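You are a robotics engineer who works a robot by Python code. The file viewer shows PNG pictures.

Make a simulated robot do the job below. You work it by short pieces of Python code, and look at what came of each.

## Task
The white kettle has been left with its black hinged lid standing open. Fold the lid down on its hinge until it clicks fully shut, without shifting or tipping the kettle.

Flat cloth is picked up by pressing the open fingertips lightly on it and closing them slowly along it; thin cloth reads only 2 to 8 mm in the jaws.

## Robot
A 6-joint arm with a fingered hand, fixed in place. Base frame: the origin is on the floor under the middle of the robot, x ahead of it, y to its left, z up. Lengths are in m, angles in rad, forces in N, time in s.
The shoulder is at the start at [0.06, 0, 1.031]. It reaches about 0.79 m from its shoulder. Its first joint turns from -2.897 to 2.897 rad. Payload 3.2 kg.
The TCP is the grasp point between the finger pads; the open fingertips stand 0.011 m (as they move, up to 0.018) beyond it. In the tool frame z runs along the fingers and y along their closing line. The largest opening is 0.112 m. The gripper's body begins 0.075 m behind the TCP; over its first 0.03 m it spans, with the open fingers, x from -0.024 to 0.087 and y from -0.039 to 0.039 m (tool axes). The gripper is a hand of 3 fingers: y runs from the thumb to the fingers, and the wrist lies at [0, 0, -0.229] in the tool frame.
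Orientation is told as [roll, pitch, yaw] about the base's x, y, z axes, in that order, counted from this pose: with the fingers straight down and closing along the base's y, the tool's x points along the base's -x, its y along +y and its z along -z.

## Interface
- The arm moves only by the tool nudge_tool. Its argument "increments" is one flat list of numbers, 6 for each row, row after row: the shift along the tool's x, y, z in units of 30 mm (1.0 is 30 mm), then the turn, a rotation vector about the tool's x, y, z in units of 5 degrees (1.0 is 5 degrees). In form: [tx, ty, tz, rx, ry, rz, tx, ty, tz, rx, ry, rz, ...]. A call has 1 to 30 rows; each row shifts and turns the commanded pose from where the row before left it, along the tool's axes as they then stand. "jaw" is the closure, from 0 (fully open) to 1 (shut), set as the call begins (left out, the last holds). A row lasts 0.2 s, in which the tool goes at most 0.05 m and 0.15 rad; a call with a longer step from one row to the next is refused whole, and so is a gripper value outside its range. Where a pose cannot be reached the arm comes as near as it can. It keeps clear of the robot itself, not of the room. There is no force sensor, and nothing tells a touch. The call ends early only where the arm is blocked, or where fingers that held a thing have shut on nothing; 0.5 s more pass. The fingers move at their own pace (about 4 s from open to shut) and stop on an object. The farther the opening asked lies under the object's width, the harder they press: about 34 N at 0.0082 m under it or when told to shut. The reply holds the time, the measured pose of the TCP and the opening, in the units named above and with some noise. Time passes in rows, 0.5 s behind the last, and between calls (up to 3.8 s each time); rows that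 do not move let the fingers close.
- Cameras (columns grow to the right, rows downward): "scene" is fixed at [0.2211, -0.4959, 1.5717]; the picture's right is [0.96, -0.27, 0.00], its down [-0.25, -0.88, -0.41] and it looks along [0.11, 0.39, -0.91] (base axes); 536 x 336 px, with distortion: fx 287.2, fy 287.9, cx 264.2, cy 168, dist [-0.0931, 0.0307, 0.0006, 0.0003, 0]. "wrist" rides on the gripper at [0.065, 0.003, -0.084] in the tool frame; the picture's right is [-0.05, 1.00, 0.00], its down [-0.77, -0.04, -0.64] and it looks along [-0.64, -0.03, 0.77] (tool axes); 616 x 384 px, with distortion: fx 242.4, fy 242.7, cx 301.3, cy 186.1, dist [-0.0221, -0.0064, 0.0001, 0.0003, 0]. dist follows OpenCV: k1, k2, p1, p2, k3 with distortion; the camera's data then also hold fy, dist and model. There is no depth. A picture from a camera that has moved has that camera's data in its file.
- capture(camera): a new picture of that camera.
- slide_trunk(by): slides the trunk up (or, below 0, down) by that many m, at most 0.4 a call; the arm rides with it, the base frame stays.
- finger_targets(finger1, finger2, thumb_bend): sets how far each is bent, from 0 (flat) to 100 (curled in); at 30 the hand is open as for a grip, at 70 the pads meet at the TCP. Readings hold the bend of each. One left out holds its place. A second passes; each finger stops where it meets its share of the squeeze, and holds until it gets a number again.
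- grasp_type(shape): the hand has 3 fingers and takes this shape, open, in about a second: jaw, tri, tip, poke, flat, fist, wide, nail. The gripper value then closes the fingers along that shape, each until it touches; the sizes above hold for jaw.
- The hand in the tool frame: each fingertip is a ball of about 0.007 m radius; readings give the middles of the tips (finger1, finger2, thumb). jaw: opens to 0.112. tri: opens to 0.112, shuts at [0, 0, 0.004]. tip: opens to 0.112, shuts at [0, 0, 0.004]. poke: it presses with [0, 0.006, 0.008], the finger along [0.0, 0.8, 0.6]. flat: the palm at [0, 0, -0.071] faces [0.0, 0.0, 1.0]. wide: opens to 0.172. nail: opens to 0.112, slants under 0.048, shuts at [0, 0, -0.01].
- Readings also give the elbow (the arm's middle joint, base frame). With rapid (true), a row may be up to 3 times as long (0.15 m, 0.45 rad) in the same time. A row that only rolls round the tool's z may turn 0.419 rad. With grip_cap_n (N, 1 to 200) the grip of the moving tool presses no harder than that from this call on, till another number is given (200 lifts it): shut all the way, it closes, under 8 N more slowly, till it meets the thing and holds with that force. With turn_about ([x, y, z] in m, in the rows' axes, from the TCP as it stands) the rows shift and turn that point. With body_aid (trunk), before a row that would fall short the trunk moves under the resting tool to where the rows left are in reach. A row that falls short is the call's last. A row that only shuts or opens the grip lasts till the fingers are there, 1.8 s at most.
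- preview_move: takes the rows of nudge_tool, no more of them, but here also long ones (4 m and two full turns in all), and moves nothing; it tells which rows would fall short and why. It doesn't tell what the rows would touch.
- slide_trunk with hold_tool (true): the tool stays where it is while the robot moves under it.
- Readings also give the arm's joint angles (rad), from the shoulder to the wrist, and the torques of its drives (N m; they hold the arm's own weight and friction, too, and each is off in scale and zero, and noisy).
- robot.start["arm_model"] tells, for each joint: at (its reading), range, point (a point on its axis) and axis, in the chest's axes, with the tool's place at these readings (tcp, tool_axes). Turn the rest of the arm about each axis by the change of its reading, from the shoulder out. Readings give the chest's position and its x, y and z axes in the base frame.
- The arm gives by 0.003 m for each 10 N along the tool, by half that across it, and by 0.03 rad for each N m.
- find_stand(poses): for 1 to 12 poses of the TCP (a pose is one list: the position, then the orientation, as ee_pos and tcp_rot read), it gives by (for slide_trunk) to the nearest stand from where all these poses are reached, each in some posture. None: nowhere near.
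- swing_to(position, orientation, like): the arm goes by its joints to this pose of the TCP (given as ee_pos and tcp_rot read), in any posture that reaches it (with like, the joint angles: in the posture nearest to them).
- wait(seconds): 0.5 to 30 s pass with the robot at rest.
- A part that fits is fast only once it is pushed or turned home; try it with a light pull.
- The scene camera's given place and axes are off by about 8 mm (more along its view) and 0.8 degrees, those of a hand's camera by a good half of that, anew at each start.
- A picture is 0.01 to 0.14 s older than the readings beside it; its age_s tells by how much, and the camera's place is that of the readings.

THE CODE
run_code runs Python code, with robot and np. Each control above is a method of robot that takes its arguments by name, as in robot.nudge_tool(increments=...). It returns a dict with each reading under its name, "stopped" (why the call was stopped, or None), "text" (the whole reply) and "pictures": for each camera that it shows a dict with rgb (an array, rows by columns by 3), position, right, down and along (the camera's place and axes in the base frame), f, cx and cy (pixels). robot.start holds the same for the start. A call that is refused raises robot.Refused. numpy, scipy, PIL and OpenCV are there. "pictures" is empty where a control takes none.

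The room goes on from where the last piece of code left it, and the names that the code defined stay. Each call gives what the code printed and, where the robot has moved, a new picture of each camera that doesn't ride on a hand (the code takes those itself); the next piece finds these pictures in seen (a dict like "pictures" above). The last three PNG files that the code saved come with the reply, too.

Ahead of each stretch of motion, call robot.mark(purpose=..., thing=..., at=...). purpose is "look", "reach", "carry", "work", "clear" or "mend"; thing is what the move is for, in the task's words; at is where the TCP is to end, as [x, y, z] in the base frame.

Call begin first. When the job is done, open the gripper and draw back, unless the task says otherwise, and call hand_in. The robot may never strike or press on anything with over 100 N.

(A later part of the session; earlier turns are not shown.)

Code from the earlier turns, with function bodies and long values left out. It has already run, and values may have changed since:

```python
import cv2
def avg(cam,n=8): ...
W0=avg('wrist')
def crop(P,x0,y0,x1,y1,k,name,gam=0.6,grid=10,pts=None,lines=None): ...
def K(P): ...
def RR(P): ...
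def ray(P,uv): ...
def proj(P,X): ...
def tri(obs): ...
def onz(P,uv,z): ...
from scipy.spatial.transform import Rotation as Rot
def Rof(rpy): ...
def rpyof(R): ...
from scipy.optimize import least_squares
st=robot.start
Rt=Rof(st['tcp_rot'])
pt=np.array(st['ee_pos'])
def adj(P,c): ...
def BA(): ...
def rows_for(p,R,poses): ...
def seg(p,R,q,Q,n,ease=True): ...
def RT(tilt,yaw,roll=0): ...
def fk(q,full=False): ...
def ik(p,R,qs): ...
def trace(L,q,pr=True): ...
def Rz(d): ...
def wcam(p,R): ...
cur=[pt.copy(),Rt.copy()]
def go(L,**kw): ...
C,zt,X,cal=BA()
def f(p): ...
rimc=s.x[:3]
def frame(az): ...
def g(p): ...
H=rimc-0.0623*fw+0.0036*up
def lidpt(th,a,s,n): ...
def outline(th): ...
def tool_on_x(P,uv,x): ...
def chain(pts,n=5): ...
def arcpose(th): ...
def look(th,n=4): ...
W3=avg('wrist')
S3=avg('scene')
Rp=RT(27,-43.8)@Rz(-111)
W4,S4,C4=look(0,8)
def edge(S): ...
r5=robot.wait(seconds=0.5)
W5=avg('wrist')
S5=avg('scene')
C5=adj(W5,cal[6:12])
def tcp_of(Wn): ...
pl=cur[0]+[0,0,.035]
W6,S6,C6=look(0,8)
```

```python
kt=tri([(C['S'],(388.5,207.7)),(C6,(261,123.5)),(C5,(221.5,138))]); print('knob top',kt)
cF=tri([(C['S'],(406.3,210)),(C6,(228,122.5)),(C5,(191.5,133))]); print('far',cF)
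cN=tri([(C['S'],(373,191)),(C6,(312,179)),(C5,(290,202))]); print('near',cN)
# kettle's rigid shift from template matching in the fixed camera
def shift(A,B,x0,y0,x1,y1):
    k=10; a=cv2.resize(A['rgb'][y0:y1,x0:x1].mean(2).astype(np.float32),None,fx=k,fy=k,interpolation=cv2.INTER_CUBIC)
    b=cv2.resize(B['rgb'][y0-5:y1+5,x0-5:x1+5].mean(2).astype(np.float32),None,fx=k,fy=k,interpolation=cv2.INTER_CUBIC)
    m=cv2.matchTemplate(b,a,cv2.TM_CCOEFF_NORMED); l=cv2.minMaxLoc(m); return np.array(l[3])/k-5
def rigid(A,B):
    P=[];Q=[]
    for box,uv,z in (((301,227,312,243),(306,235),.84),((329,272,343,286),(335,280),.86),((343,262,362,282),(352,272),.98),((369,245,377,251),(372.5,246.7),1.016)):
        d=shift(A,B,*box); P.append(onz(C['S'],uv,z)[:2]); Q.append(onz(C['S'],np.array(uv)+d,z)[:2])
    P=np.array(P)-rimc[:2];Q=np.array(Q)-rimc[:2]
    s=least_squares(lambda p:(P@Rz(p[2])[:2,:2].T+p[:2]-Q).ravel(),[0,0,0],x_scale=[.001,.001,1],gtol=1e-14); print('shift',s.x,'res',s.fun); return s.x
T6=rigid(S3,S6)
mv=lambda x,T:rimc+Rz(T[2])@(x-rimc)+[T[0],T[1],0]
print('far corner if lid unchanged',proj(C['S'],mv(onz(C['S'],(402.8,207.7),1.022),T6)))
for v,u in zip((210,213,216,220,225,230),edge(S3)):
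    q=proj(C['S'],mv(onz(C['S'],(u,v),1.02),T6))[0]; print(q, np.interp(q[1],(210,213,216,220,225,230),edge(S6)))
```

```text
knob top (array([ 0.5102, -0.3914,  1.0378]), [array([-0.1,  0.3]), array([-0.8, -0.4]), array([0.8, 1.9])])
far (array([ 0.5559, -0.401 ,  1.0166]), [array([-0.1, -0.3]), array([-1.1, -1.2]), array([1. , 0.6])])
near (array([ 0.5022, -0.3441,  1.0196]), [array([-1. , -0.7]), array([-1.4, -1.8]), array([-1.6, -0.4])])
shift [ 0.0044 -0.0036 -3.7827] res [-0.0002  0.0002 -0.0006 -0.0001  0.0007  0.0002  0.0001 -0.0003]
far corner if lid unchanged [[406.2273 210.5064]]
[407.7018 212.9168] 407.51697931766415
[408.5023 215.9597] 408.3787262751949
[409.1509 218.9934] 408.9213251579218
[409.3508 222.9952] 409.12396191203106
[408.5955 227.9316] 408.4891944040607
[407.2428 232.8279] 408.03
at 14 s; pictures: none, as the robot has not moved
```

```python
knob=kt[0].copy()
robot.mark(purpose='work',thing='kettle lid',at=(knob+[0,0,.005]).tolist())
r7=robot.grasp_type(shape='poke'); print(r7['text'])
W7,S7,C7=look(0,4); print(edge(S7))
print(np.array(r7['ee_pos'])+np.array(r7['fingertips'])@Rof(r7['tcp_rot']).T)
```

```text
t: 15.3
ee_pos: [0.4807, -0.3635, 1.0672]
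tcp_rot: [-0.448, 0.163, 1.134]
grip_width: 0.0
shape: poke
bend: [74.0, 74.0, 100.0]
fingertips: [[0.0101, 0.0129, -0.0158], [-0.0096, 0.0121, -0.0161], [0.0002, 0.0227, -0.0139]]
joint angles: [0.702, 0.572, 0.0, 1.091, -0.356, 1.18, 2.527]
joint torques: [-0.39, -11.6, -0.39, -3.48, -0.04, -0.33, -0.05]
elbow: [0.2048, -0.1226, 1.2615]
trunk travel left (down, up): [-0.514, 0.076]
chest position: [-0.0002, 0.0002, 1.031]
chest axes: [[1.0, 0.0, 0.0], [0.0, 1.0, 0.0], [0.0, 0.0, 1.0]]
[406.4  407.56 408.36 409.12 409.14 408.01]
[[ 0.4603 -0.3634  1.0774]
 [ 0.4691 -0.346   1.0748]
 [ 0.4568 -0.3521  1.0699]]
at 15 s; pictures: scene, w.png, sc.png
```

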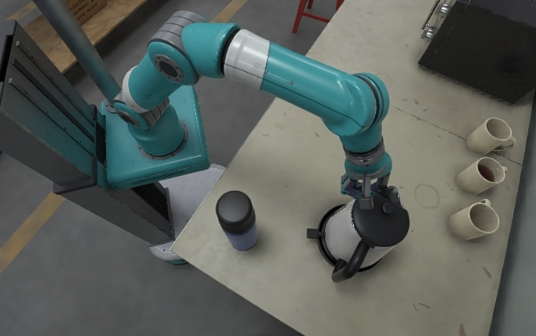

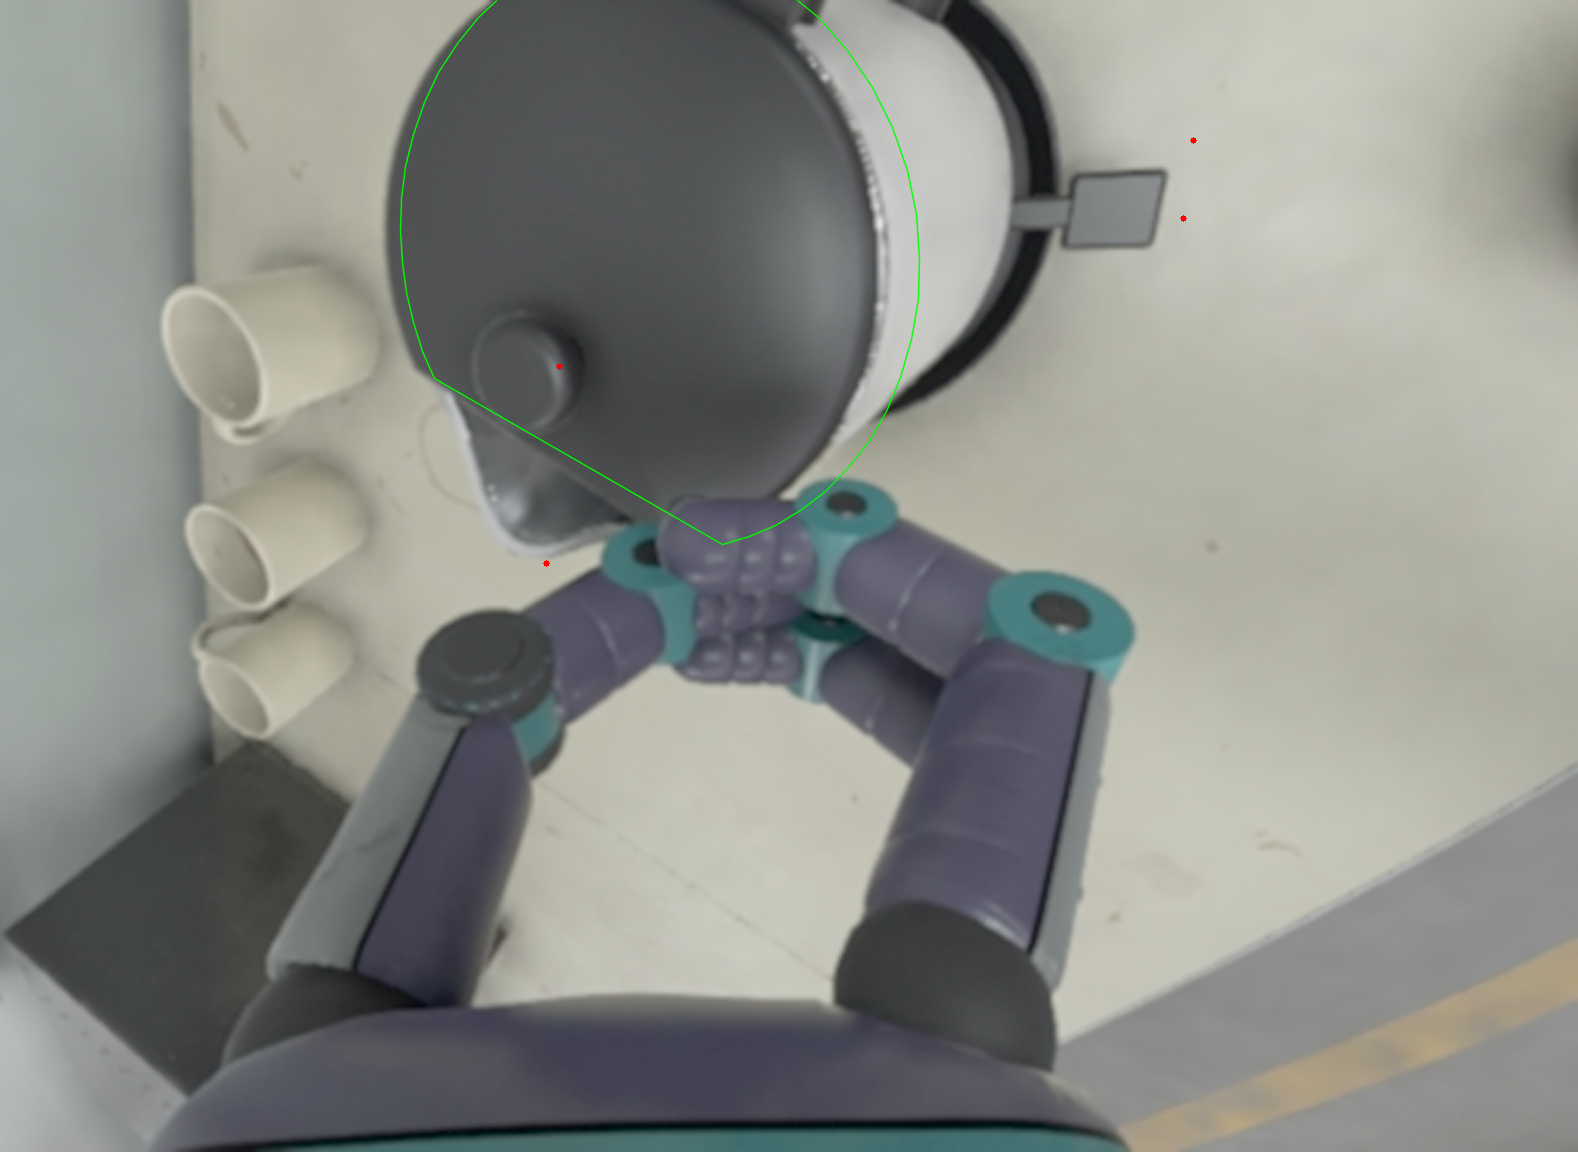

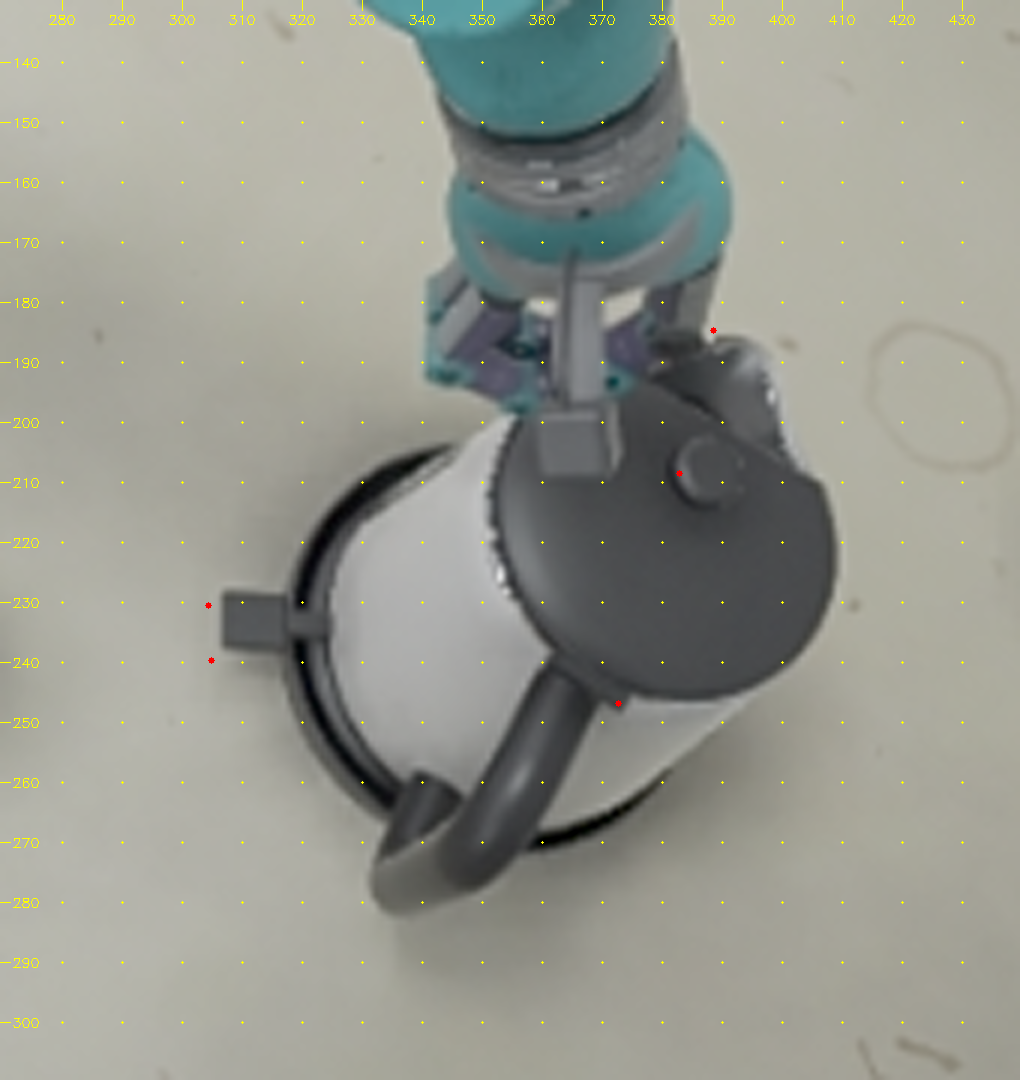

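```python
Rq=RT(27,-43.8)@Rz(-105)
pa=knob+[0,0,.026]-Rq@np.array([0,.0004,.0038])*[1,1,0]
L=seg(cur[0],cur[1],pa,Rq,4)
pv=robot.preview_move(increments=rows_for(*cur,L+[(pa-[0,0,.04],Rq)]))['text']; print(pv)
if 'every row' in pv:
    r8=go(L,jaw=0.0,grip_cap_n=200)
    W8,S8,C8=look(0,4); print(edge(S8))
    print(np.array(r8['ee_pos'])+np.array(r8['fingertips'])@Rof(r8['tcp_rot']).T)
```

```text
every row is in reach
fingertips at the last pose, as now bent (base frame): [[0.489, -0.389, 1.035], [0.499, -0.372, 1.033], [0.487, -0.377, 1.027]]
t: 16.8
ee_pos: [0.5084, -0.3912, 1.0644]
tcp_rot: [-0.455, 0.12, 1.037]
grip_width: 0.0
shape: poke
bend: [74.0, 74.0, 100.0]
fingertips: [[0.0097, 0.0133, -0.0178], [-0.0097, 0.0135, -0.0193], [0.0003, 0.0224, -0.0163]]
joint angles: [0.705, 0.787, 0.0, 0.709, -0.428, 1.393, 2.552]
joint torques: [-0.67, -12.65, -0.35, -3.37, -0.08, -0.28, -0.08]
elbow: [0.2376, -0.1492, 1.2134]
joints allow a turn about the tool's z of: [0.349, -5.411]
trunk travel left (down, up): [-0.514, 0.076]
chest position: [-0.0002, 0.0001, 1.031]
chest axes: [[1.0, 0.0, 0.0], [0.0, 1.0, 0.0001], [0.0, -0.0001, 1.0]]
cmd [ 0.5093 -0.3904  1.0638] [-0.4574  0.1178  1.0407] err [-0.0009 -0.0008  0.0006]
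[406.37 407.59 408.36 409.11 409.13 408.  ]
[[ 0.4871 -0.3884  1.0756]
 [ 0.4963 -0.3712  1.0746]
 [ 0.4851 -0.3771  1.0692]]
at 17 s; pictures: scene, w.png, sc.png
```

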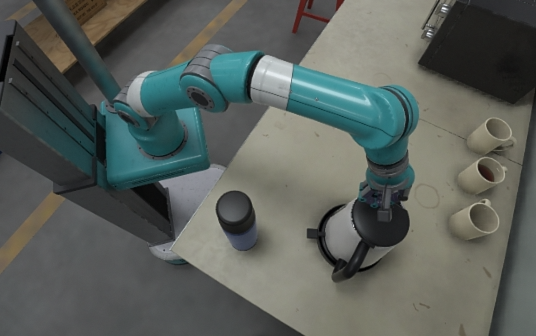

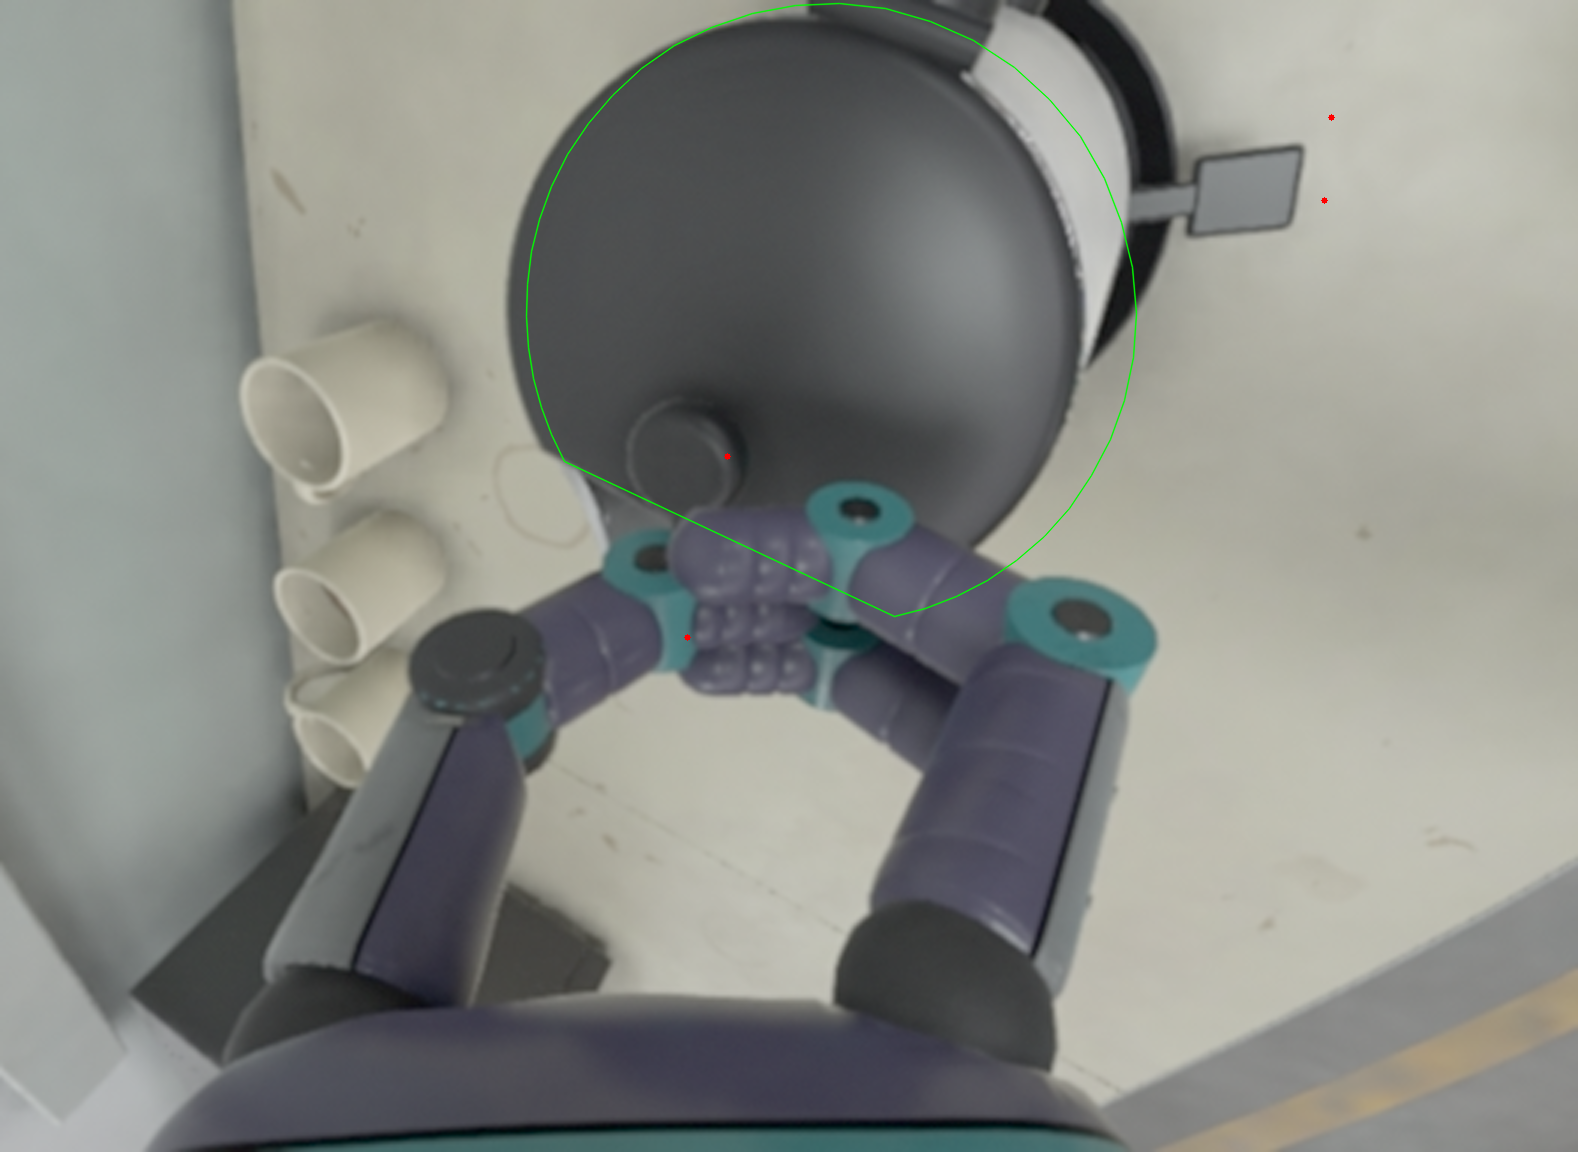

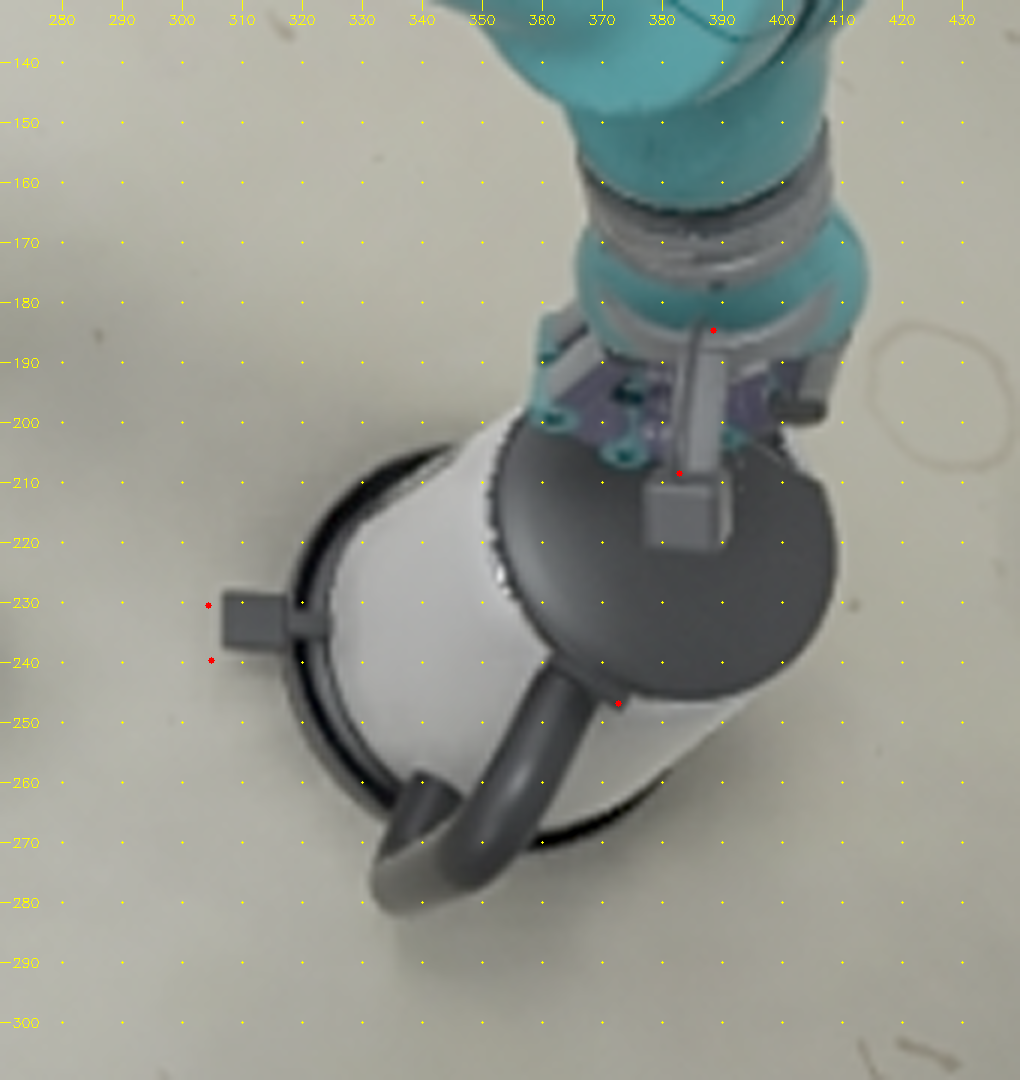

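```python
robot.mark(purpose='mend',thing='kettle lid',at=cur[0].tolist())
r9=robot.finger_targets(finger1=59,finger2=59,thumb_bend=71); print(r9['text'])
W9,S9,C9=look(0,6); print(edge(S9))
print(np.array(r9['ee_pos'])+np.array(r9['fingertips'])@Rof(r9['tcp_rot']).T)
```

```text
t: 18.1
ee_pos: [0.5084, -0.3911, 1.0646]
tcp_rot: [-0.454, 0.119, 1.037]
grip_width: 0.0
shape: fingers
bend: [75.0, 75.0, 84.0]
fingertips: [[0.0095, 0.0047, -0.0071], [-0.009, 0.0033, -0.0071], [0.0003, 0.0078, -0.0056]]
joint angles: [0.705, 0.787, 0.0, 0.709, -0.428, 1.393, 2.552]
joint torques: [-0.37, -13.01, -0.52, -3.41, -0.03, -0.31, -0.03]
elbow: [0.2372, -0.1511, 1.2176]
trunk travel left (down, up): [-0.514, 0.076]
chest position: [-0.0002, 0.0002, 1.031]
chest axes: [[1.0, 0.0, 0.0], [0.0, 1.0, 0.0], [0.0, 0.0, 1.0]]
[406.35 407.57 408.44 409.04 409.12 408.02]
[[ 0.4975 -0.395   1.07  ]
 [ 0.508  -0.3798  1.0684]
 [ 0.5002 -0.3864  1.0662]]
at 18 s; pictures: scene, w.png, sc.png
```

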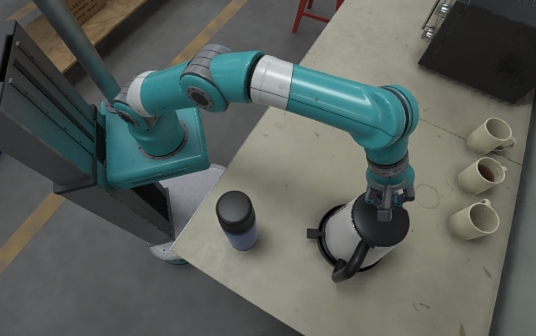

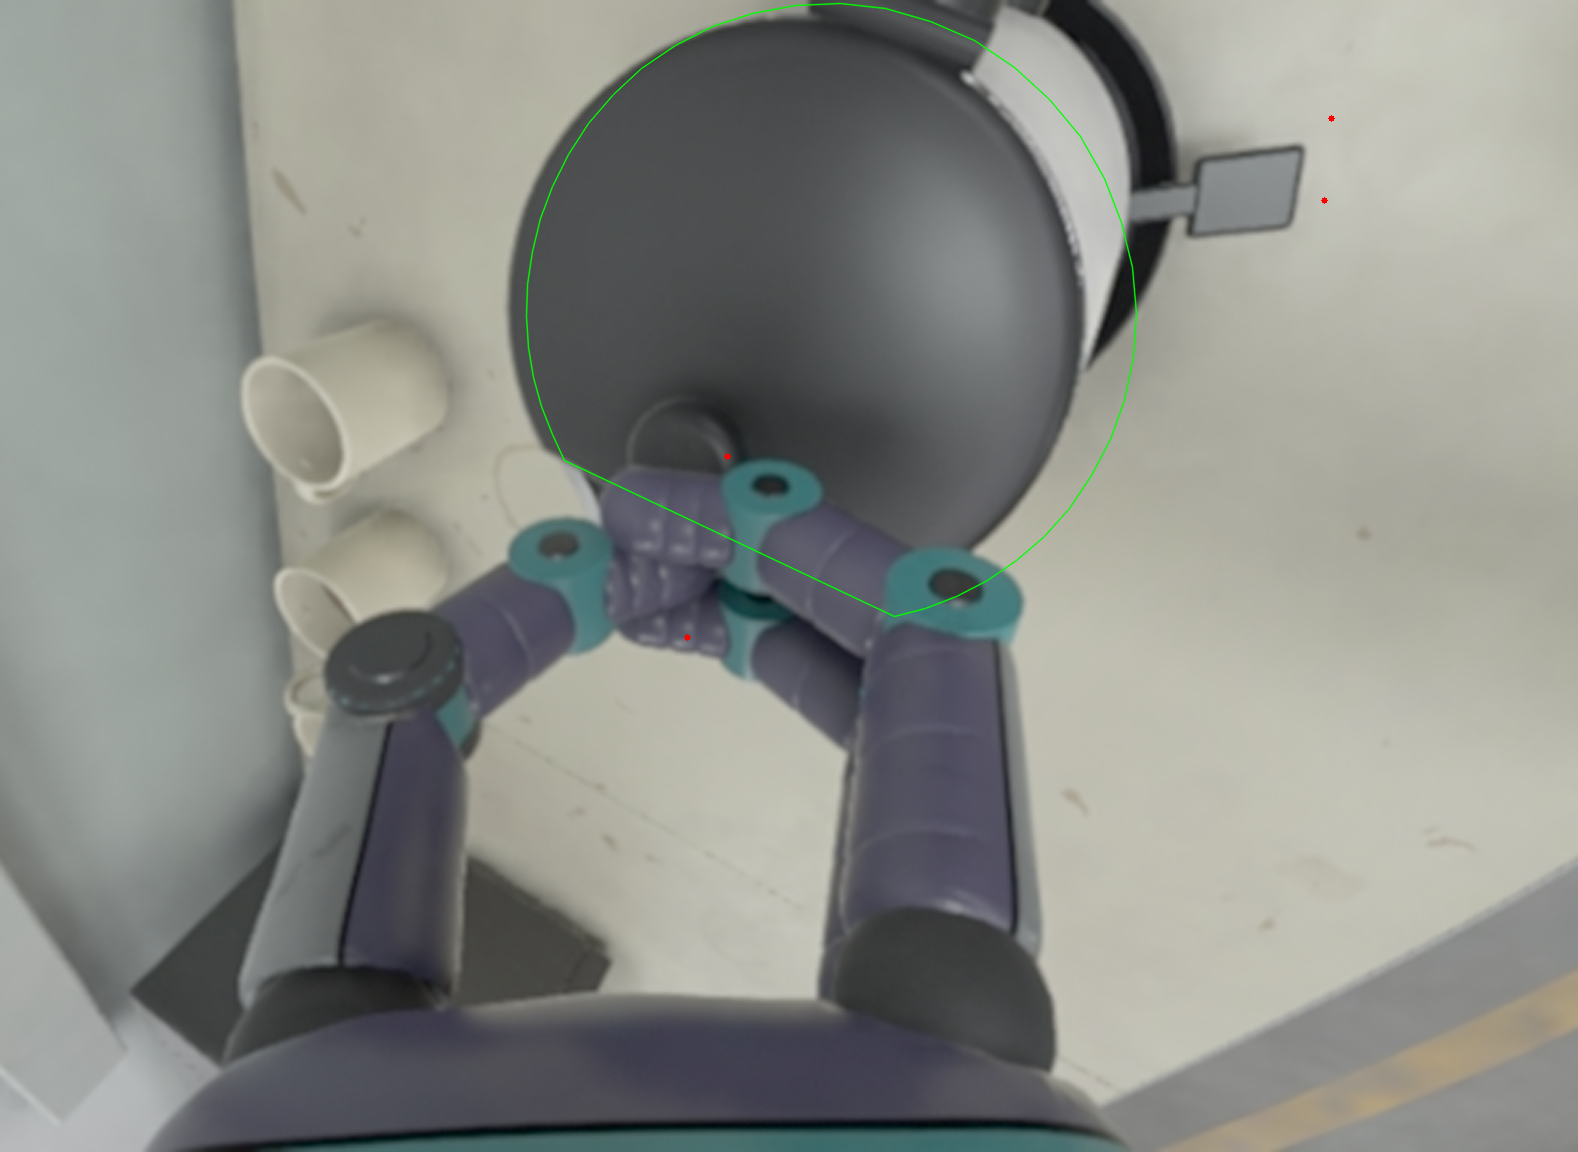

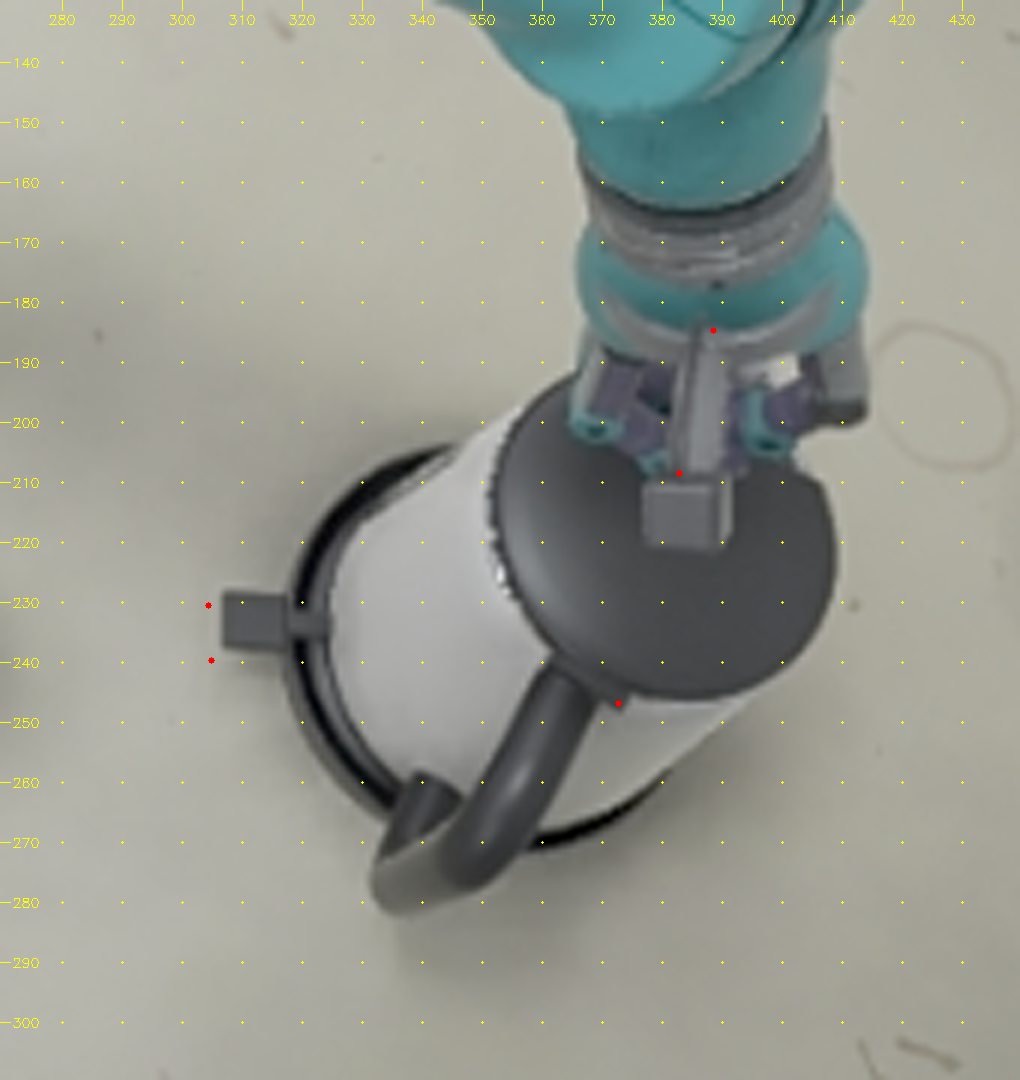

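```python
W10=avg('wrist',4); C10=adj(W10,cal[6:12])
p10,R10=tcp_of(W10)
tp=p10+np.array(r9['fingertips'])@R10.T
print(np.abs(W10['rgb']-W9['rgb'])[150:240,250:420].mean())
crop(W10,190,100,450,260,6,'w.png',gam=.6,grid=10,pts=proj(C10,np.vstack([tp,knob])))
print(tri([(C['S'],(388.5,207.7)),(C6,(261,123.5)),(C5,(221.5,138)),(C8,(316.2,152.8))]))
```

```text
1.1249600580973127
(array([ 0.5089, -0.3915,  1.0389]), [array([-0.4,  0.4]), array([-0.3, -0.8]), array([0.9, 1.7]), array([-1.7,  1. ])])
at 18 s; pictures: w.png
```

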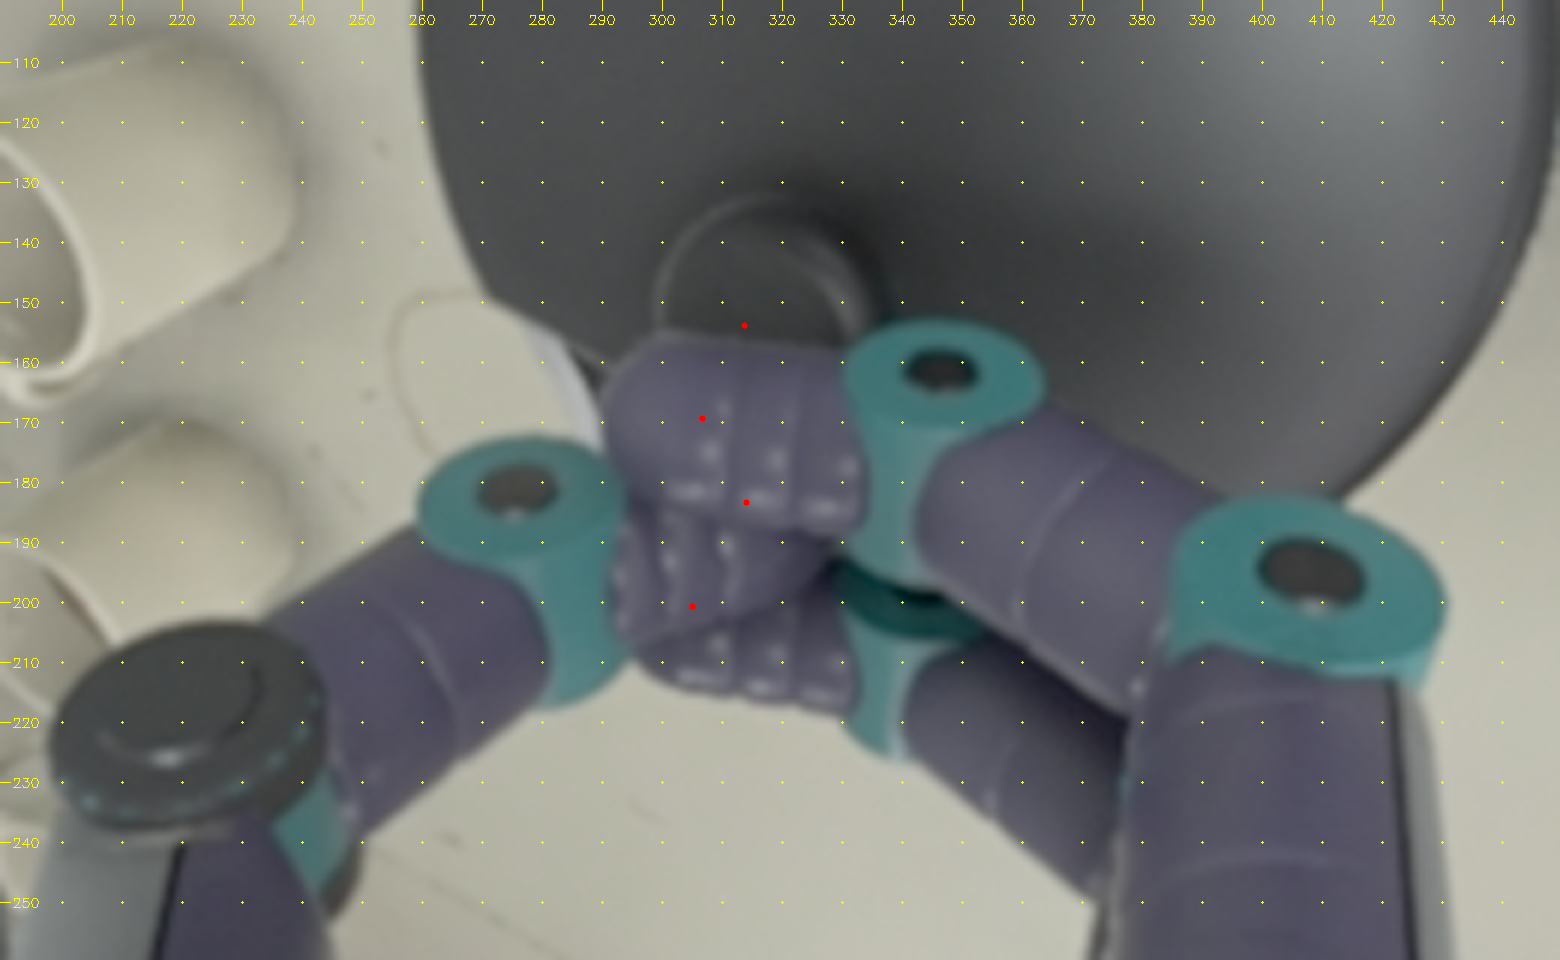

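```python
r10=robot.finger_targets(finger1=74,finger2=74,thumb_bend=77); print(r10['text'])
W10=avg('wrist',4); C10=adj(W10,cal[6:12]); p10,R10=tcp_of(W10)
tp=p10+np.array(r10['fingertips'])@R10.T; print(tp)
knob=np.array([.5087,-.3915,1.039])
crop(W10,190,100,450,260,6,'w.png',gam=.6,grid=10,pts=proj(C10,np.vstack([tp,knob])))
```

```text
t: 19.1
ee_pos: [0.5084, -0.3911, 1.0646]
tcp_rot: [-0.456, 0.119, 1.037]
grip_width: 0.0
shape: fingers
bend: [76.0, 76.0, 77.0]
fingertips: [[0.0104, -0.0018, -0.0016], [-0.0098, -0.0021, -0.0019], [-0.0004, 0.0013, -0.0025]]
joint angles: [0.705, 0.787, 0.0, 0.709, -0.428, 1.393, 2.552]
joint torques: [-0.5, -13.18, -0.43, -3.35, -0.04, -0.31, -0.04]
elbow: [0.2372, -0.1511, 1.2176]
trunk travel left (down, up): [-0.514, 0.076]
chest position: [-0.0002, 0.0002, 1.031]
chest axes: [[1.0, 0.0, 0.0], [0.0, 1.0, 0.0], [0.0, 0.0, 1.0]]
[[ 0.5029 -0.3989  1.0687]
 [ 0.5132 -0.3816  1.0667]
 [ 0.5056 -0.3881  1.0669]]
at 19 s; pictures: scene, w.png
```

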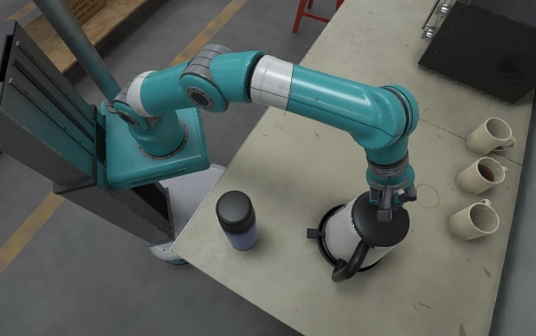

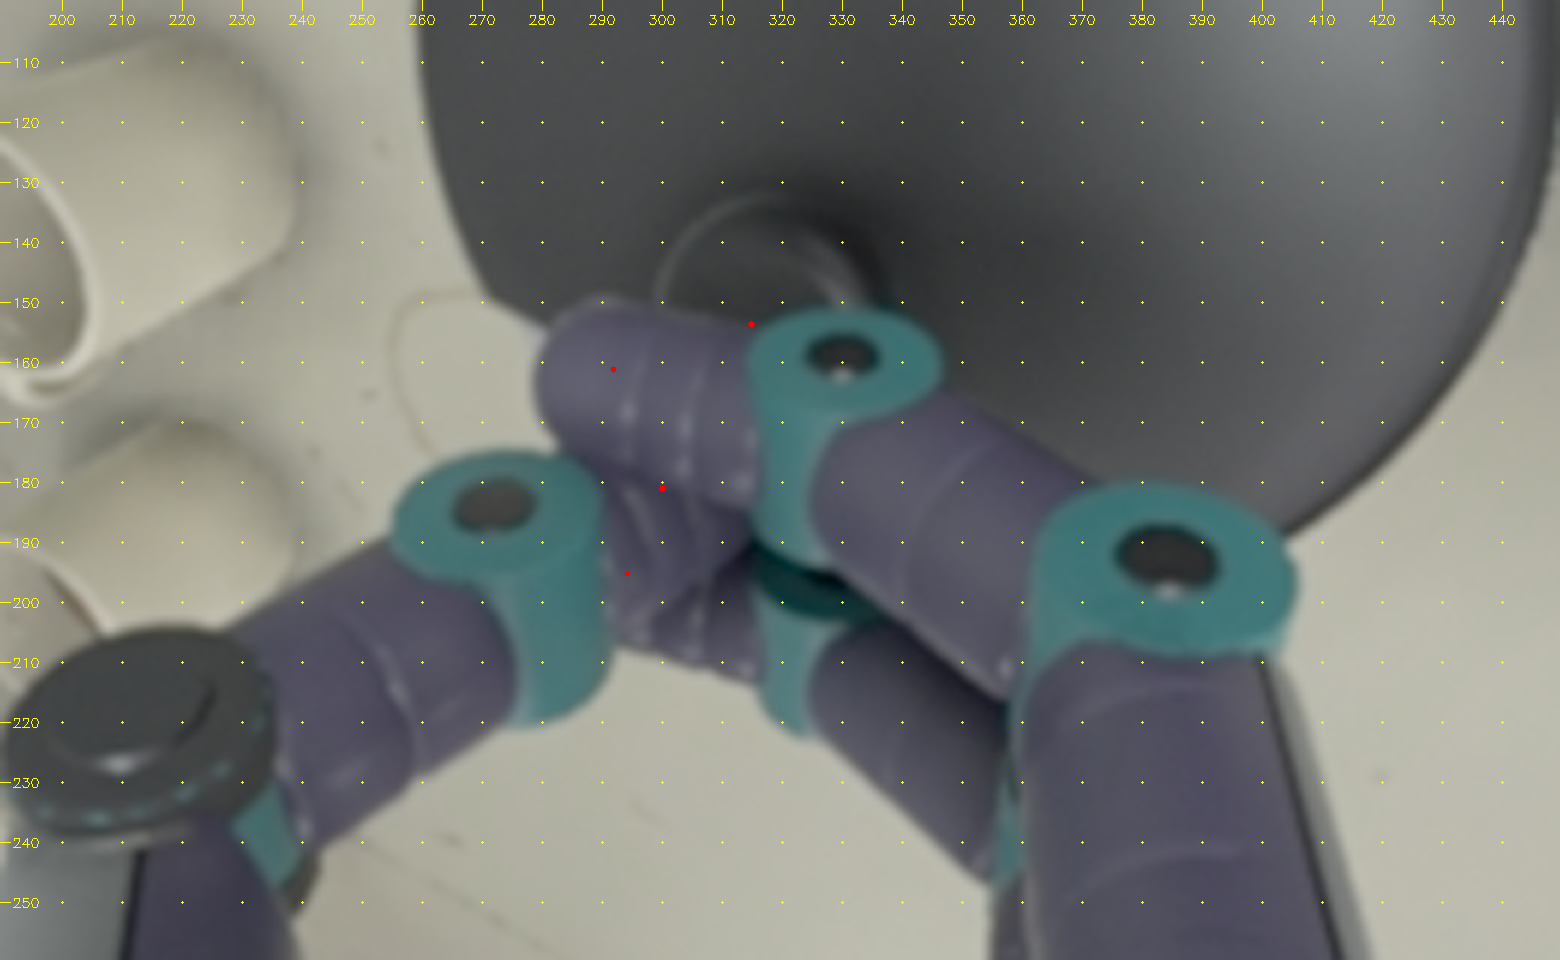

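```python
ptop=cur[0].copy(); pc=ptop+[.0015,-.002,-.020]
robot.mark(purpose='work',thing='kettle lid',at=(pc-[0,0,.008]).tolist())
log=[]; last=np.array(r10['fingertips'])
def press(ds):
    global last
    L=[(pc-[0,0,d],Rq) for d in ds]
    r=robot.nudge_tool(increments=rows_for(*cur,L)); cur[0]=L[-1][0].copy()
    ft=np.array(r['fingertips']); jump=np.abs(ft-last).max(); last=ft
    Fz=(r['joint torques'][1]+12.95)/.595
    print(ds[-1],r['stopped'],r['ee_pos'],r['tcp_rot'],r['bend'],ft.tolist(),r['joint torques'],'F',round(Fz,1))
    if jump>.008:
        go([(ptop,Rq)]); return None
    Sn=avg('scene',3); Wn=avg('wrist',3); log.append((r,Sn,Wn)); e=edge(Sn); print('  edge',e)
    if r['stopped'] or np.abs(e-edge(S9))[-2:].max()>1.5: return None
    return Fz
Fz=press([-.012,-.005,-.001,.002,.005])
if Fz is not None and Fz<13: Fz=press([.007,.009])
W11,S11,C11=look(0,4)
```

```text
0.005 None [0.509, -0.391, 1.0504] [-0.469, 0.12, 1.036] [76.0, 76.0, 75.0] [[0.0095, -0.0029, -0.0022], [-0.0105, -0.0032, -0.0011], [-0.0008, 0.0012, -0.0021]] [-0.56, -1.93, -0.62, 2.5, 0.05, 2.28, -0.19] F 18.5
  edge [406.23 407.45 408.38 408.93 408.95 407.98]
at 21 s; pictures: scene, w.png, sc.png
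```

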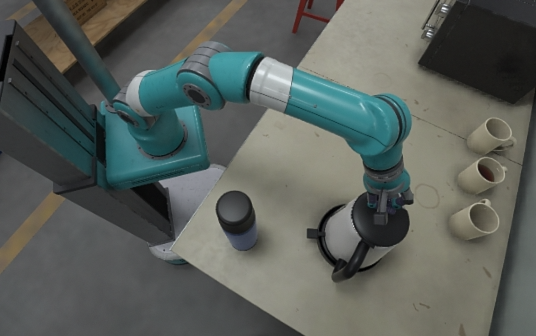

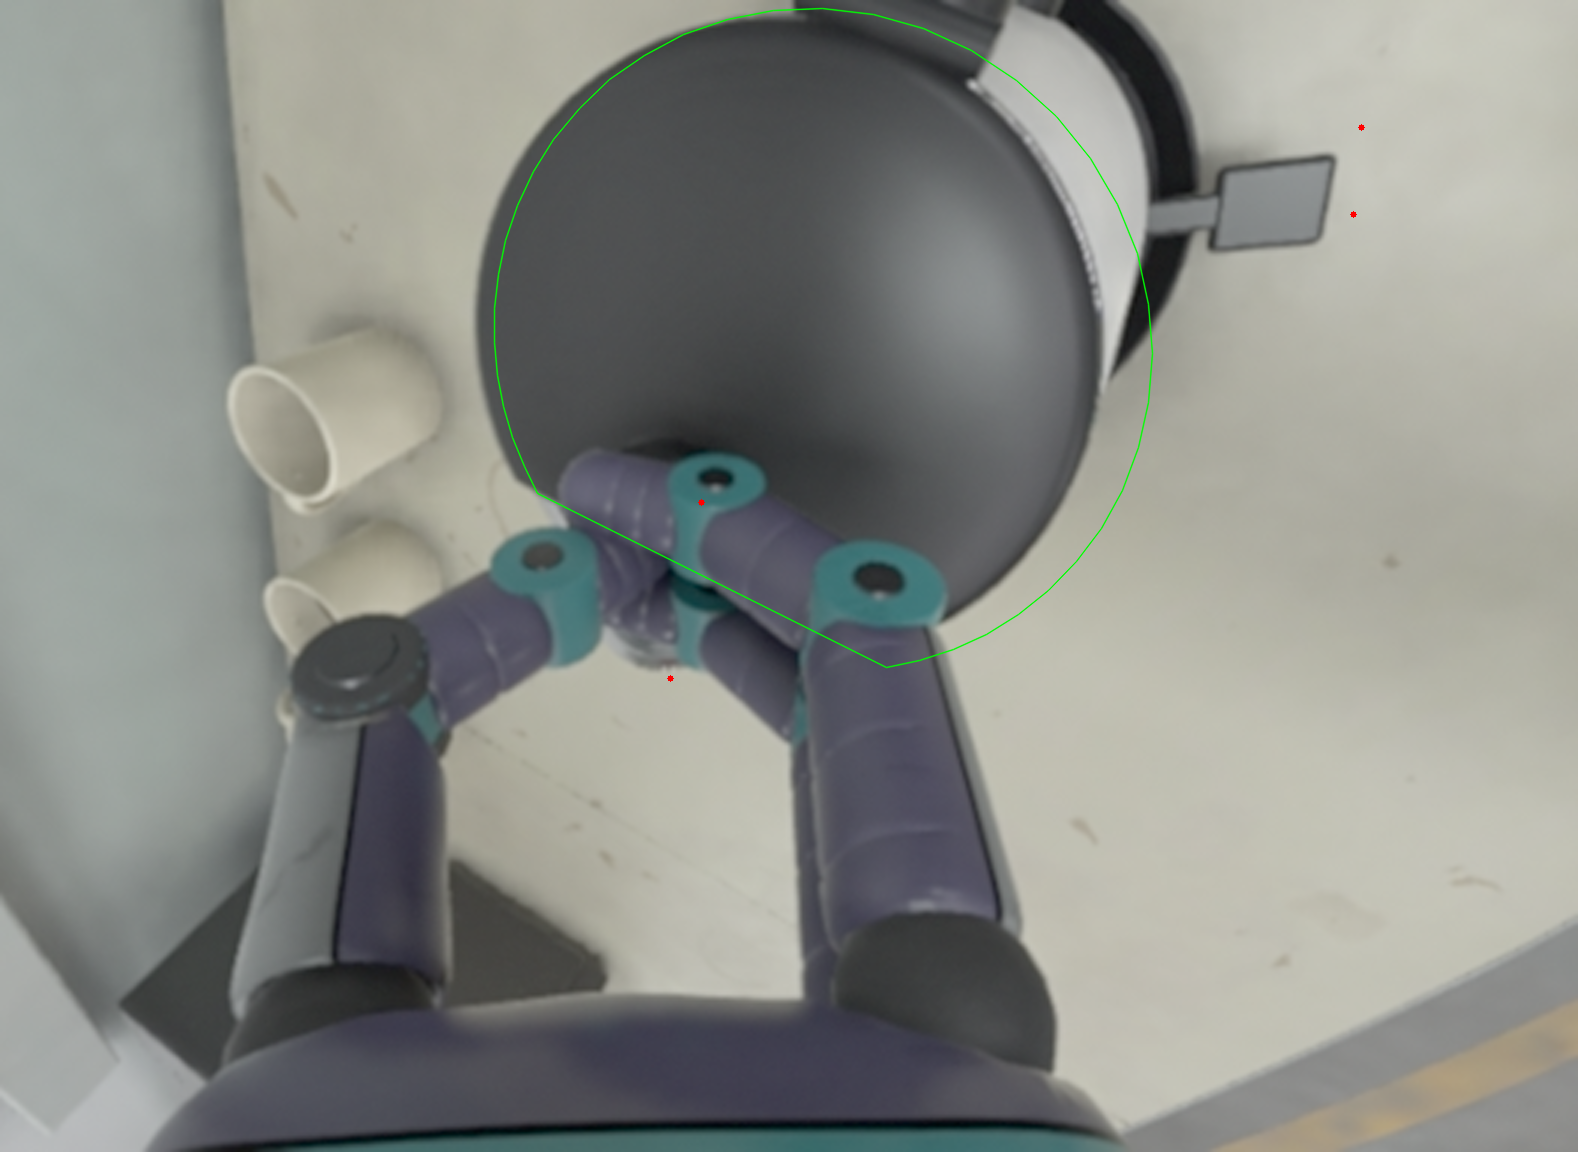

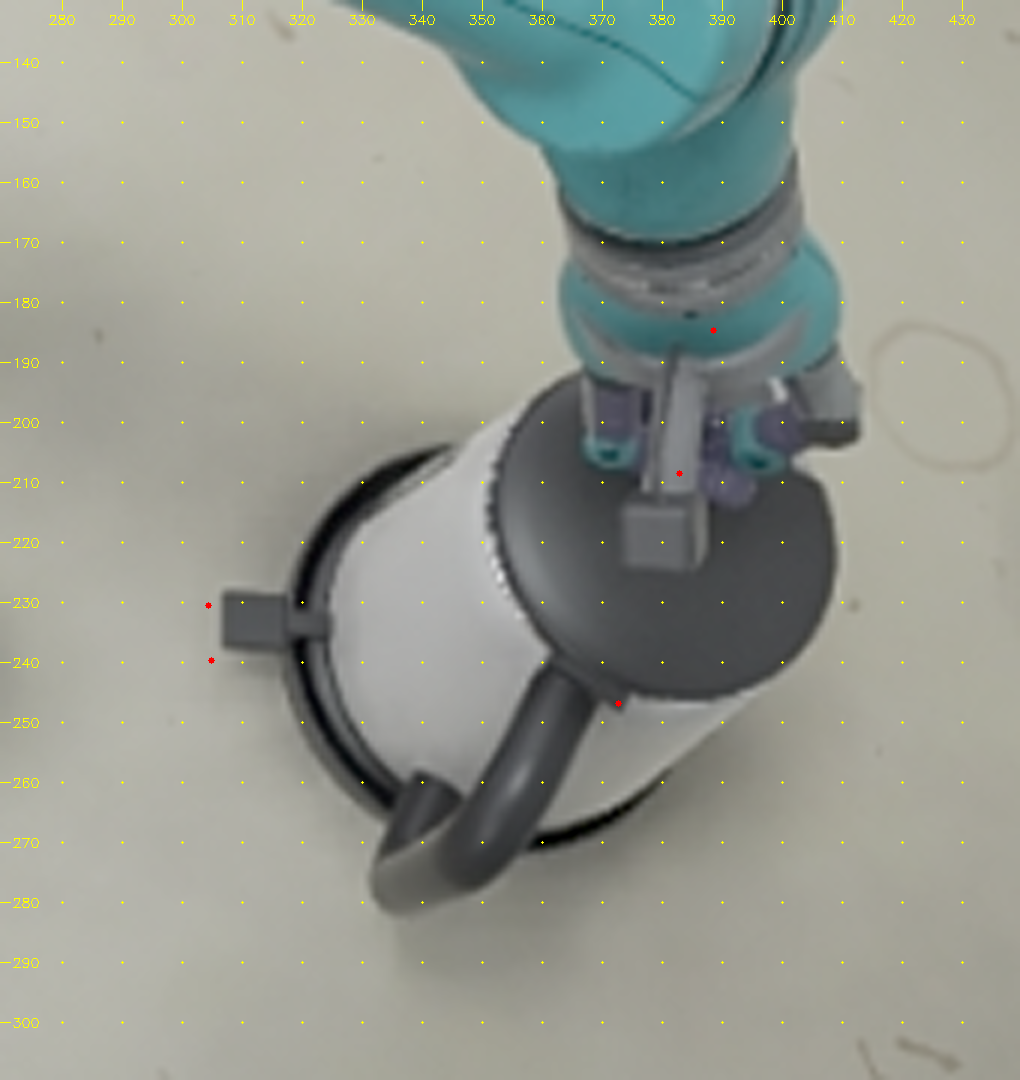

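```python
pe=np.array([.385,-.355,1.08]); Re=RT(46,-43.8)@Rz(-97)
p0=cur[0]+[0,0,.016]; pm=np.array([p0[0]-.01,p0[1]+.004,1.095]); rv=Rot.from_matrix(Rq.T@Re).as_rotvec()
Lr=[(p0,Rq)]
for t in (.14,.28,.42,.56,.69,.81,.92,1):
    Lr.append(((1-t)**2*p0+2*t*(1-t)*pm+t*t*pe,Rq@Rot.from_rotvec(rv*t*t).as_matrix()))
qs=trace(Lr,np.array(log[-1][0]['joint angles']))
print(fk(qs[-1],True)[2]); print(robot.preview_move(increments=rows_for(*cur,Lr))['text'])
Pe=adj(wcam(pe,Re),cal[6:12]); print(Pe['position'],proj(Pe,[cN[0],H,knob,mv(X['spout'],T6)]))
print(pe+np.array(st['fingertips'])@Re.T)
```

```text
[ 0.511 -0.392  1.055] [ 0.71  0.79  0.74 -0.41  1.34  2.57] 0.0
[ 0.506 -0.391  1.065] [ 0.71  0.76  0.76 -0.41  1.35  2.56] 0.0
[ 0.497 -0.388  1.073] [ 0.72  0.69  0.87 -0.38  1.28  2.59] 0.0
[ 0.484 -0.384  1.079] [ 0.73  0.59  1.03 -0.33  1.15  2.63] 0.0
[ 0.466 -0.379  1.083] [ 0.75  0.48  1.23 -0.27  1.    2.67] 0.0
[ 0.447 -0.373  1.084] [ 0.77  0.38  1.42 -0.2   0.84  2.71] 0.0
[ 0.425 -0.367  1.084] [ 0.8   0.27  1.6  -0.12  0.67  2.73] 0.0
[ 0.403 -0.36   1.082] [ 0.83  0.18  1.78 -0.01  0.51  2.71] 0.0
[ 0.385 -0.355  1.08 ] [0.86 0.11 1.9  0.12 0.38 2.64] 0.0
[[ 0.0601  0.      0.8788]
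 [ 0.0601 -0.      1.0311]
 [ 0.0666 -0.0077  1.1193]
 [ 0.1037 -0.0509  1.3211]
 [ 0.1621 -0.1194  1.3156]
 [ 0.2663 -0.2412  1.2389]
 [ 0.3026 -0.2761  1.1903]]
every row is in reach
fingertips at the last pose, as now bent (base frame): [[0.379, -0.362, 1.085], [0.392, -0.347, 1.084], [0.383, -0.353, 1.082]]
[ 0.2896 -0.3615  1.1473] [[282.5671 187.967 ]
 [266.5041  68.8514]
 [243.3995 153.6389]
 [265.1394 190.7849]]
[[ 0.345  -0.3409  1.0329]
 [ 0.3577 -0.3259  1.0313]
 [ 0.424  -0.381   1.1226]]
at 21 s; pictures: scene
```

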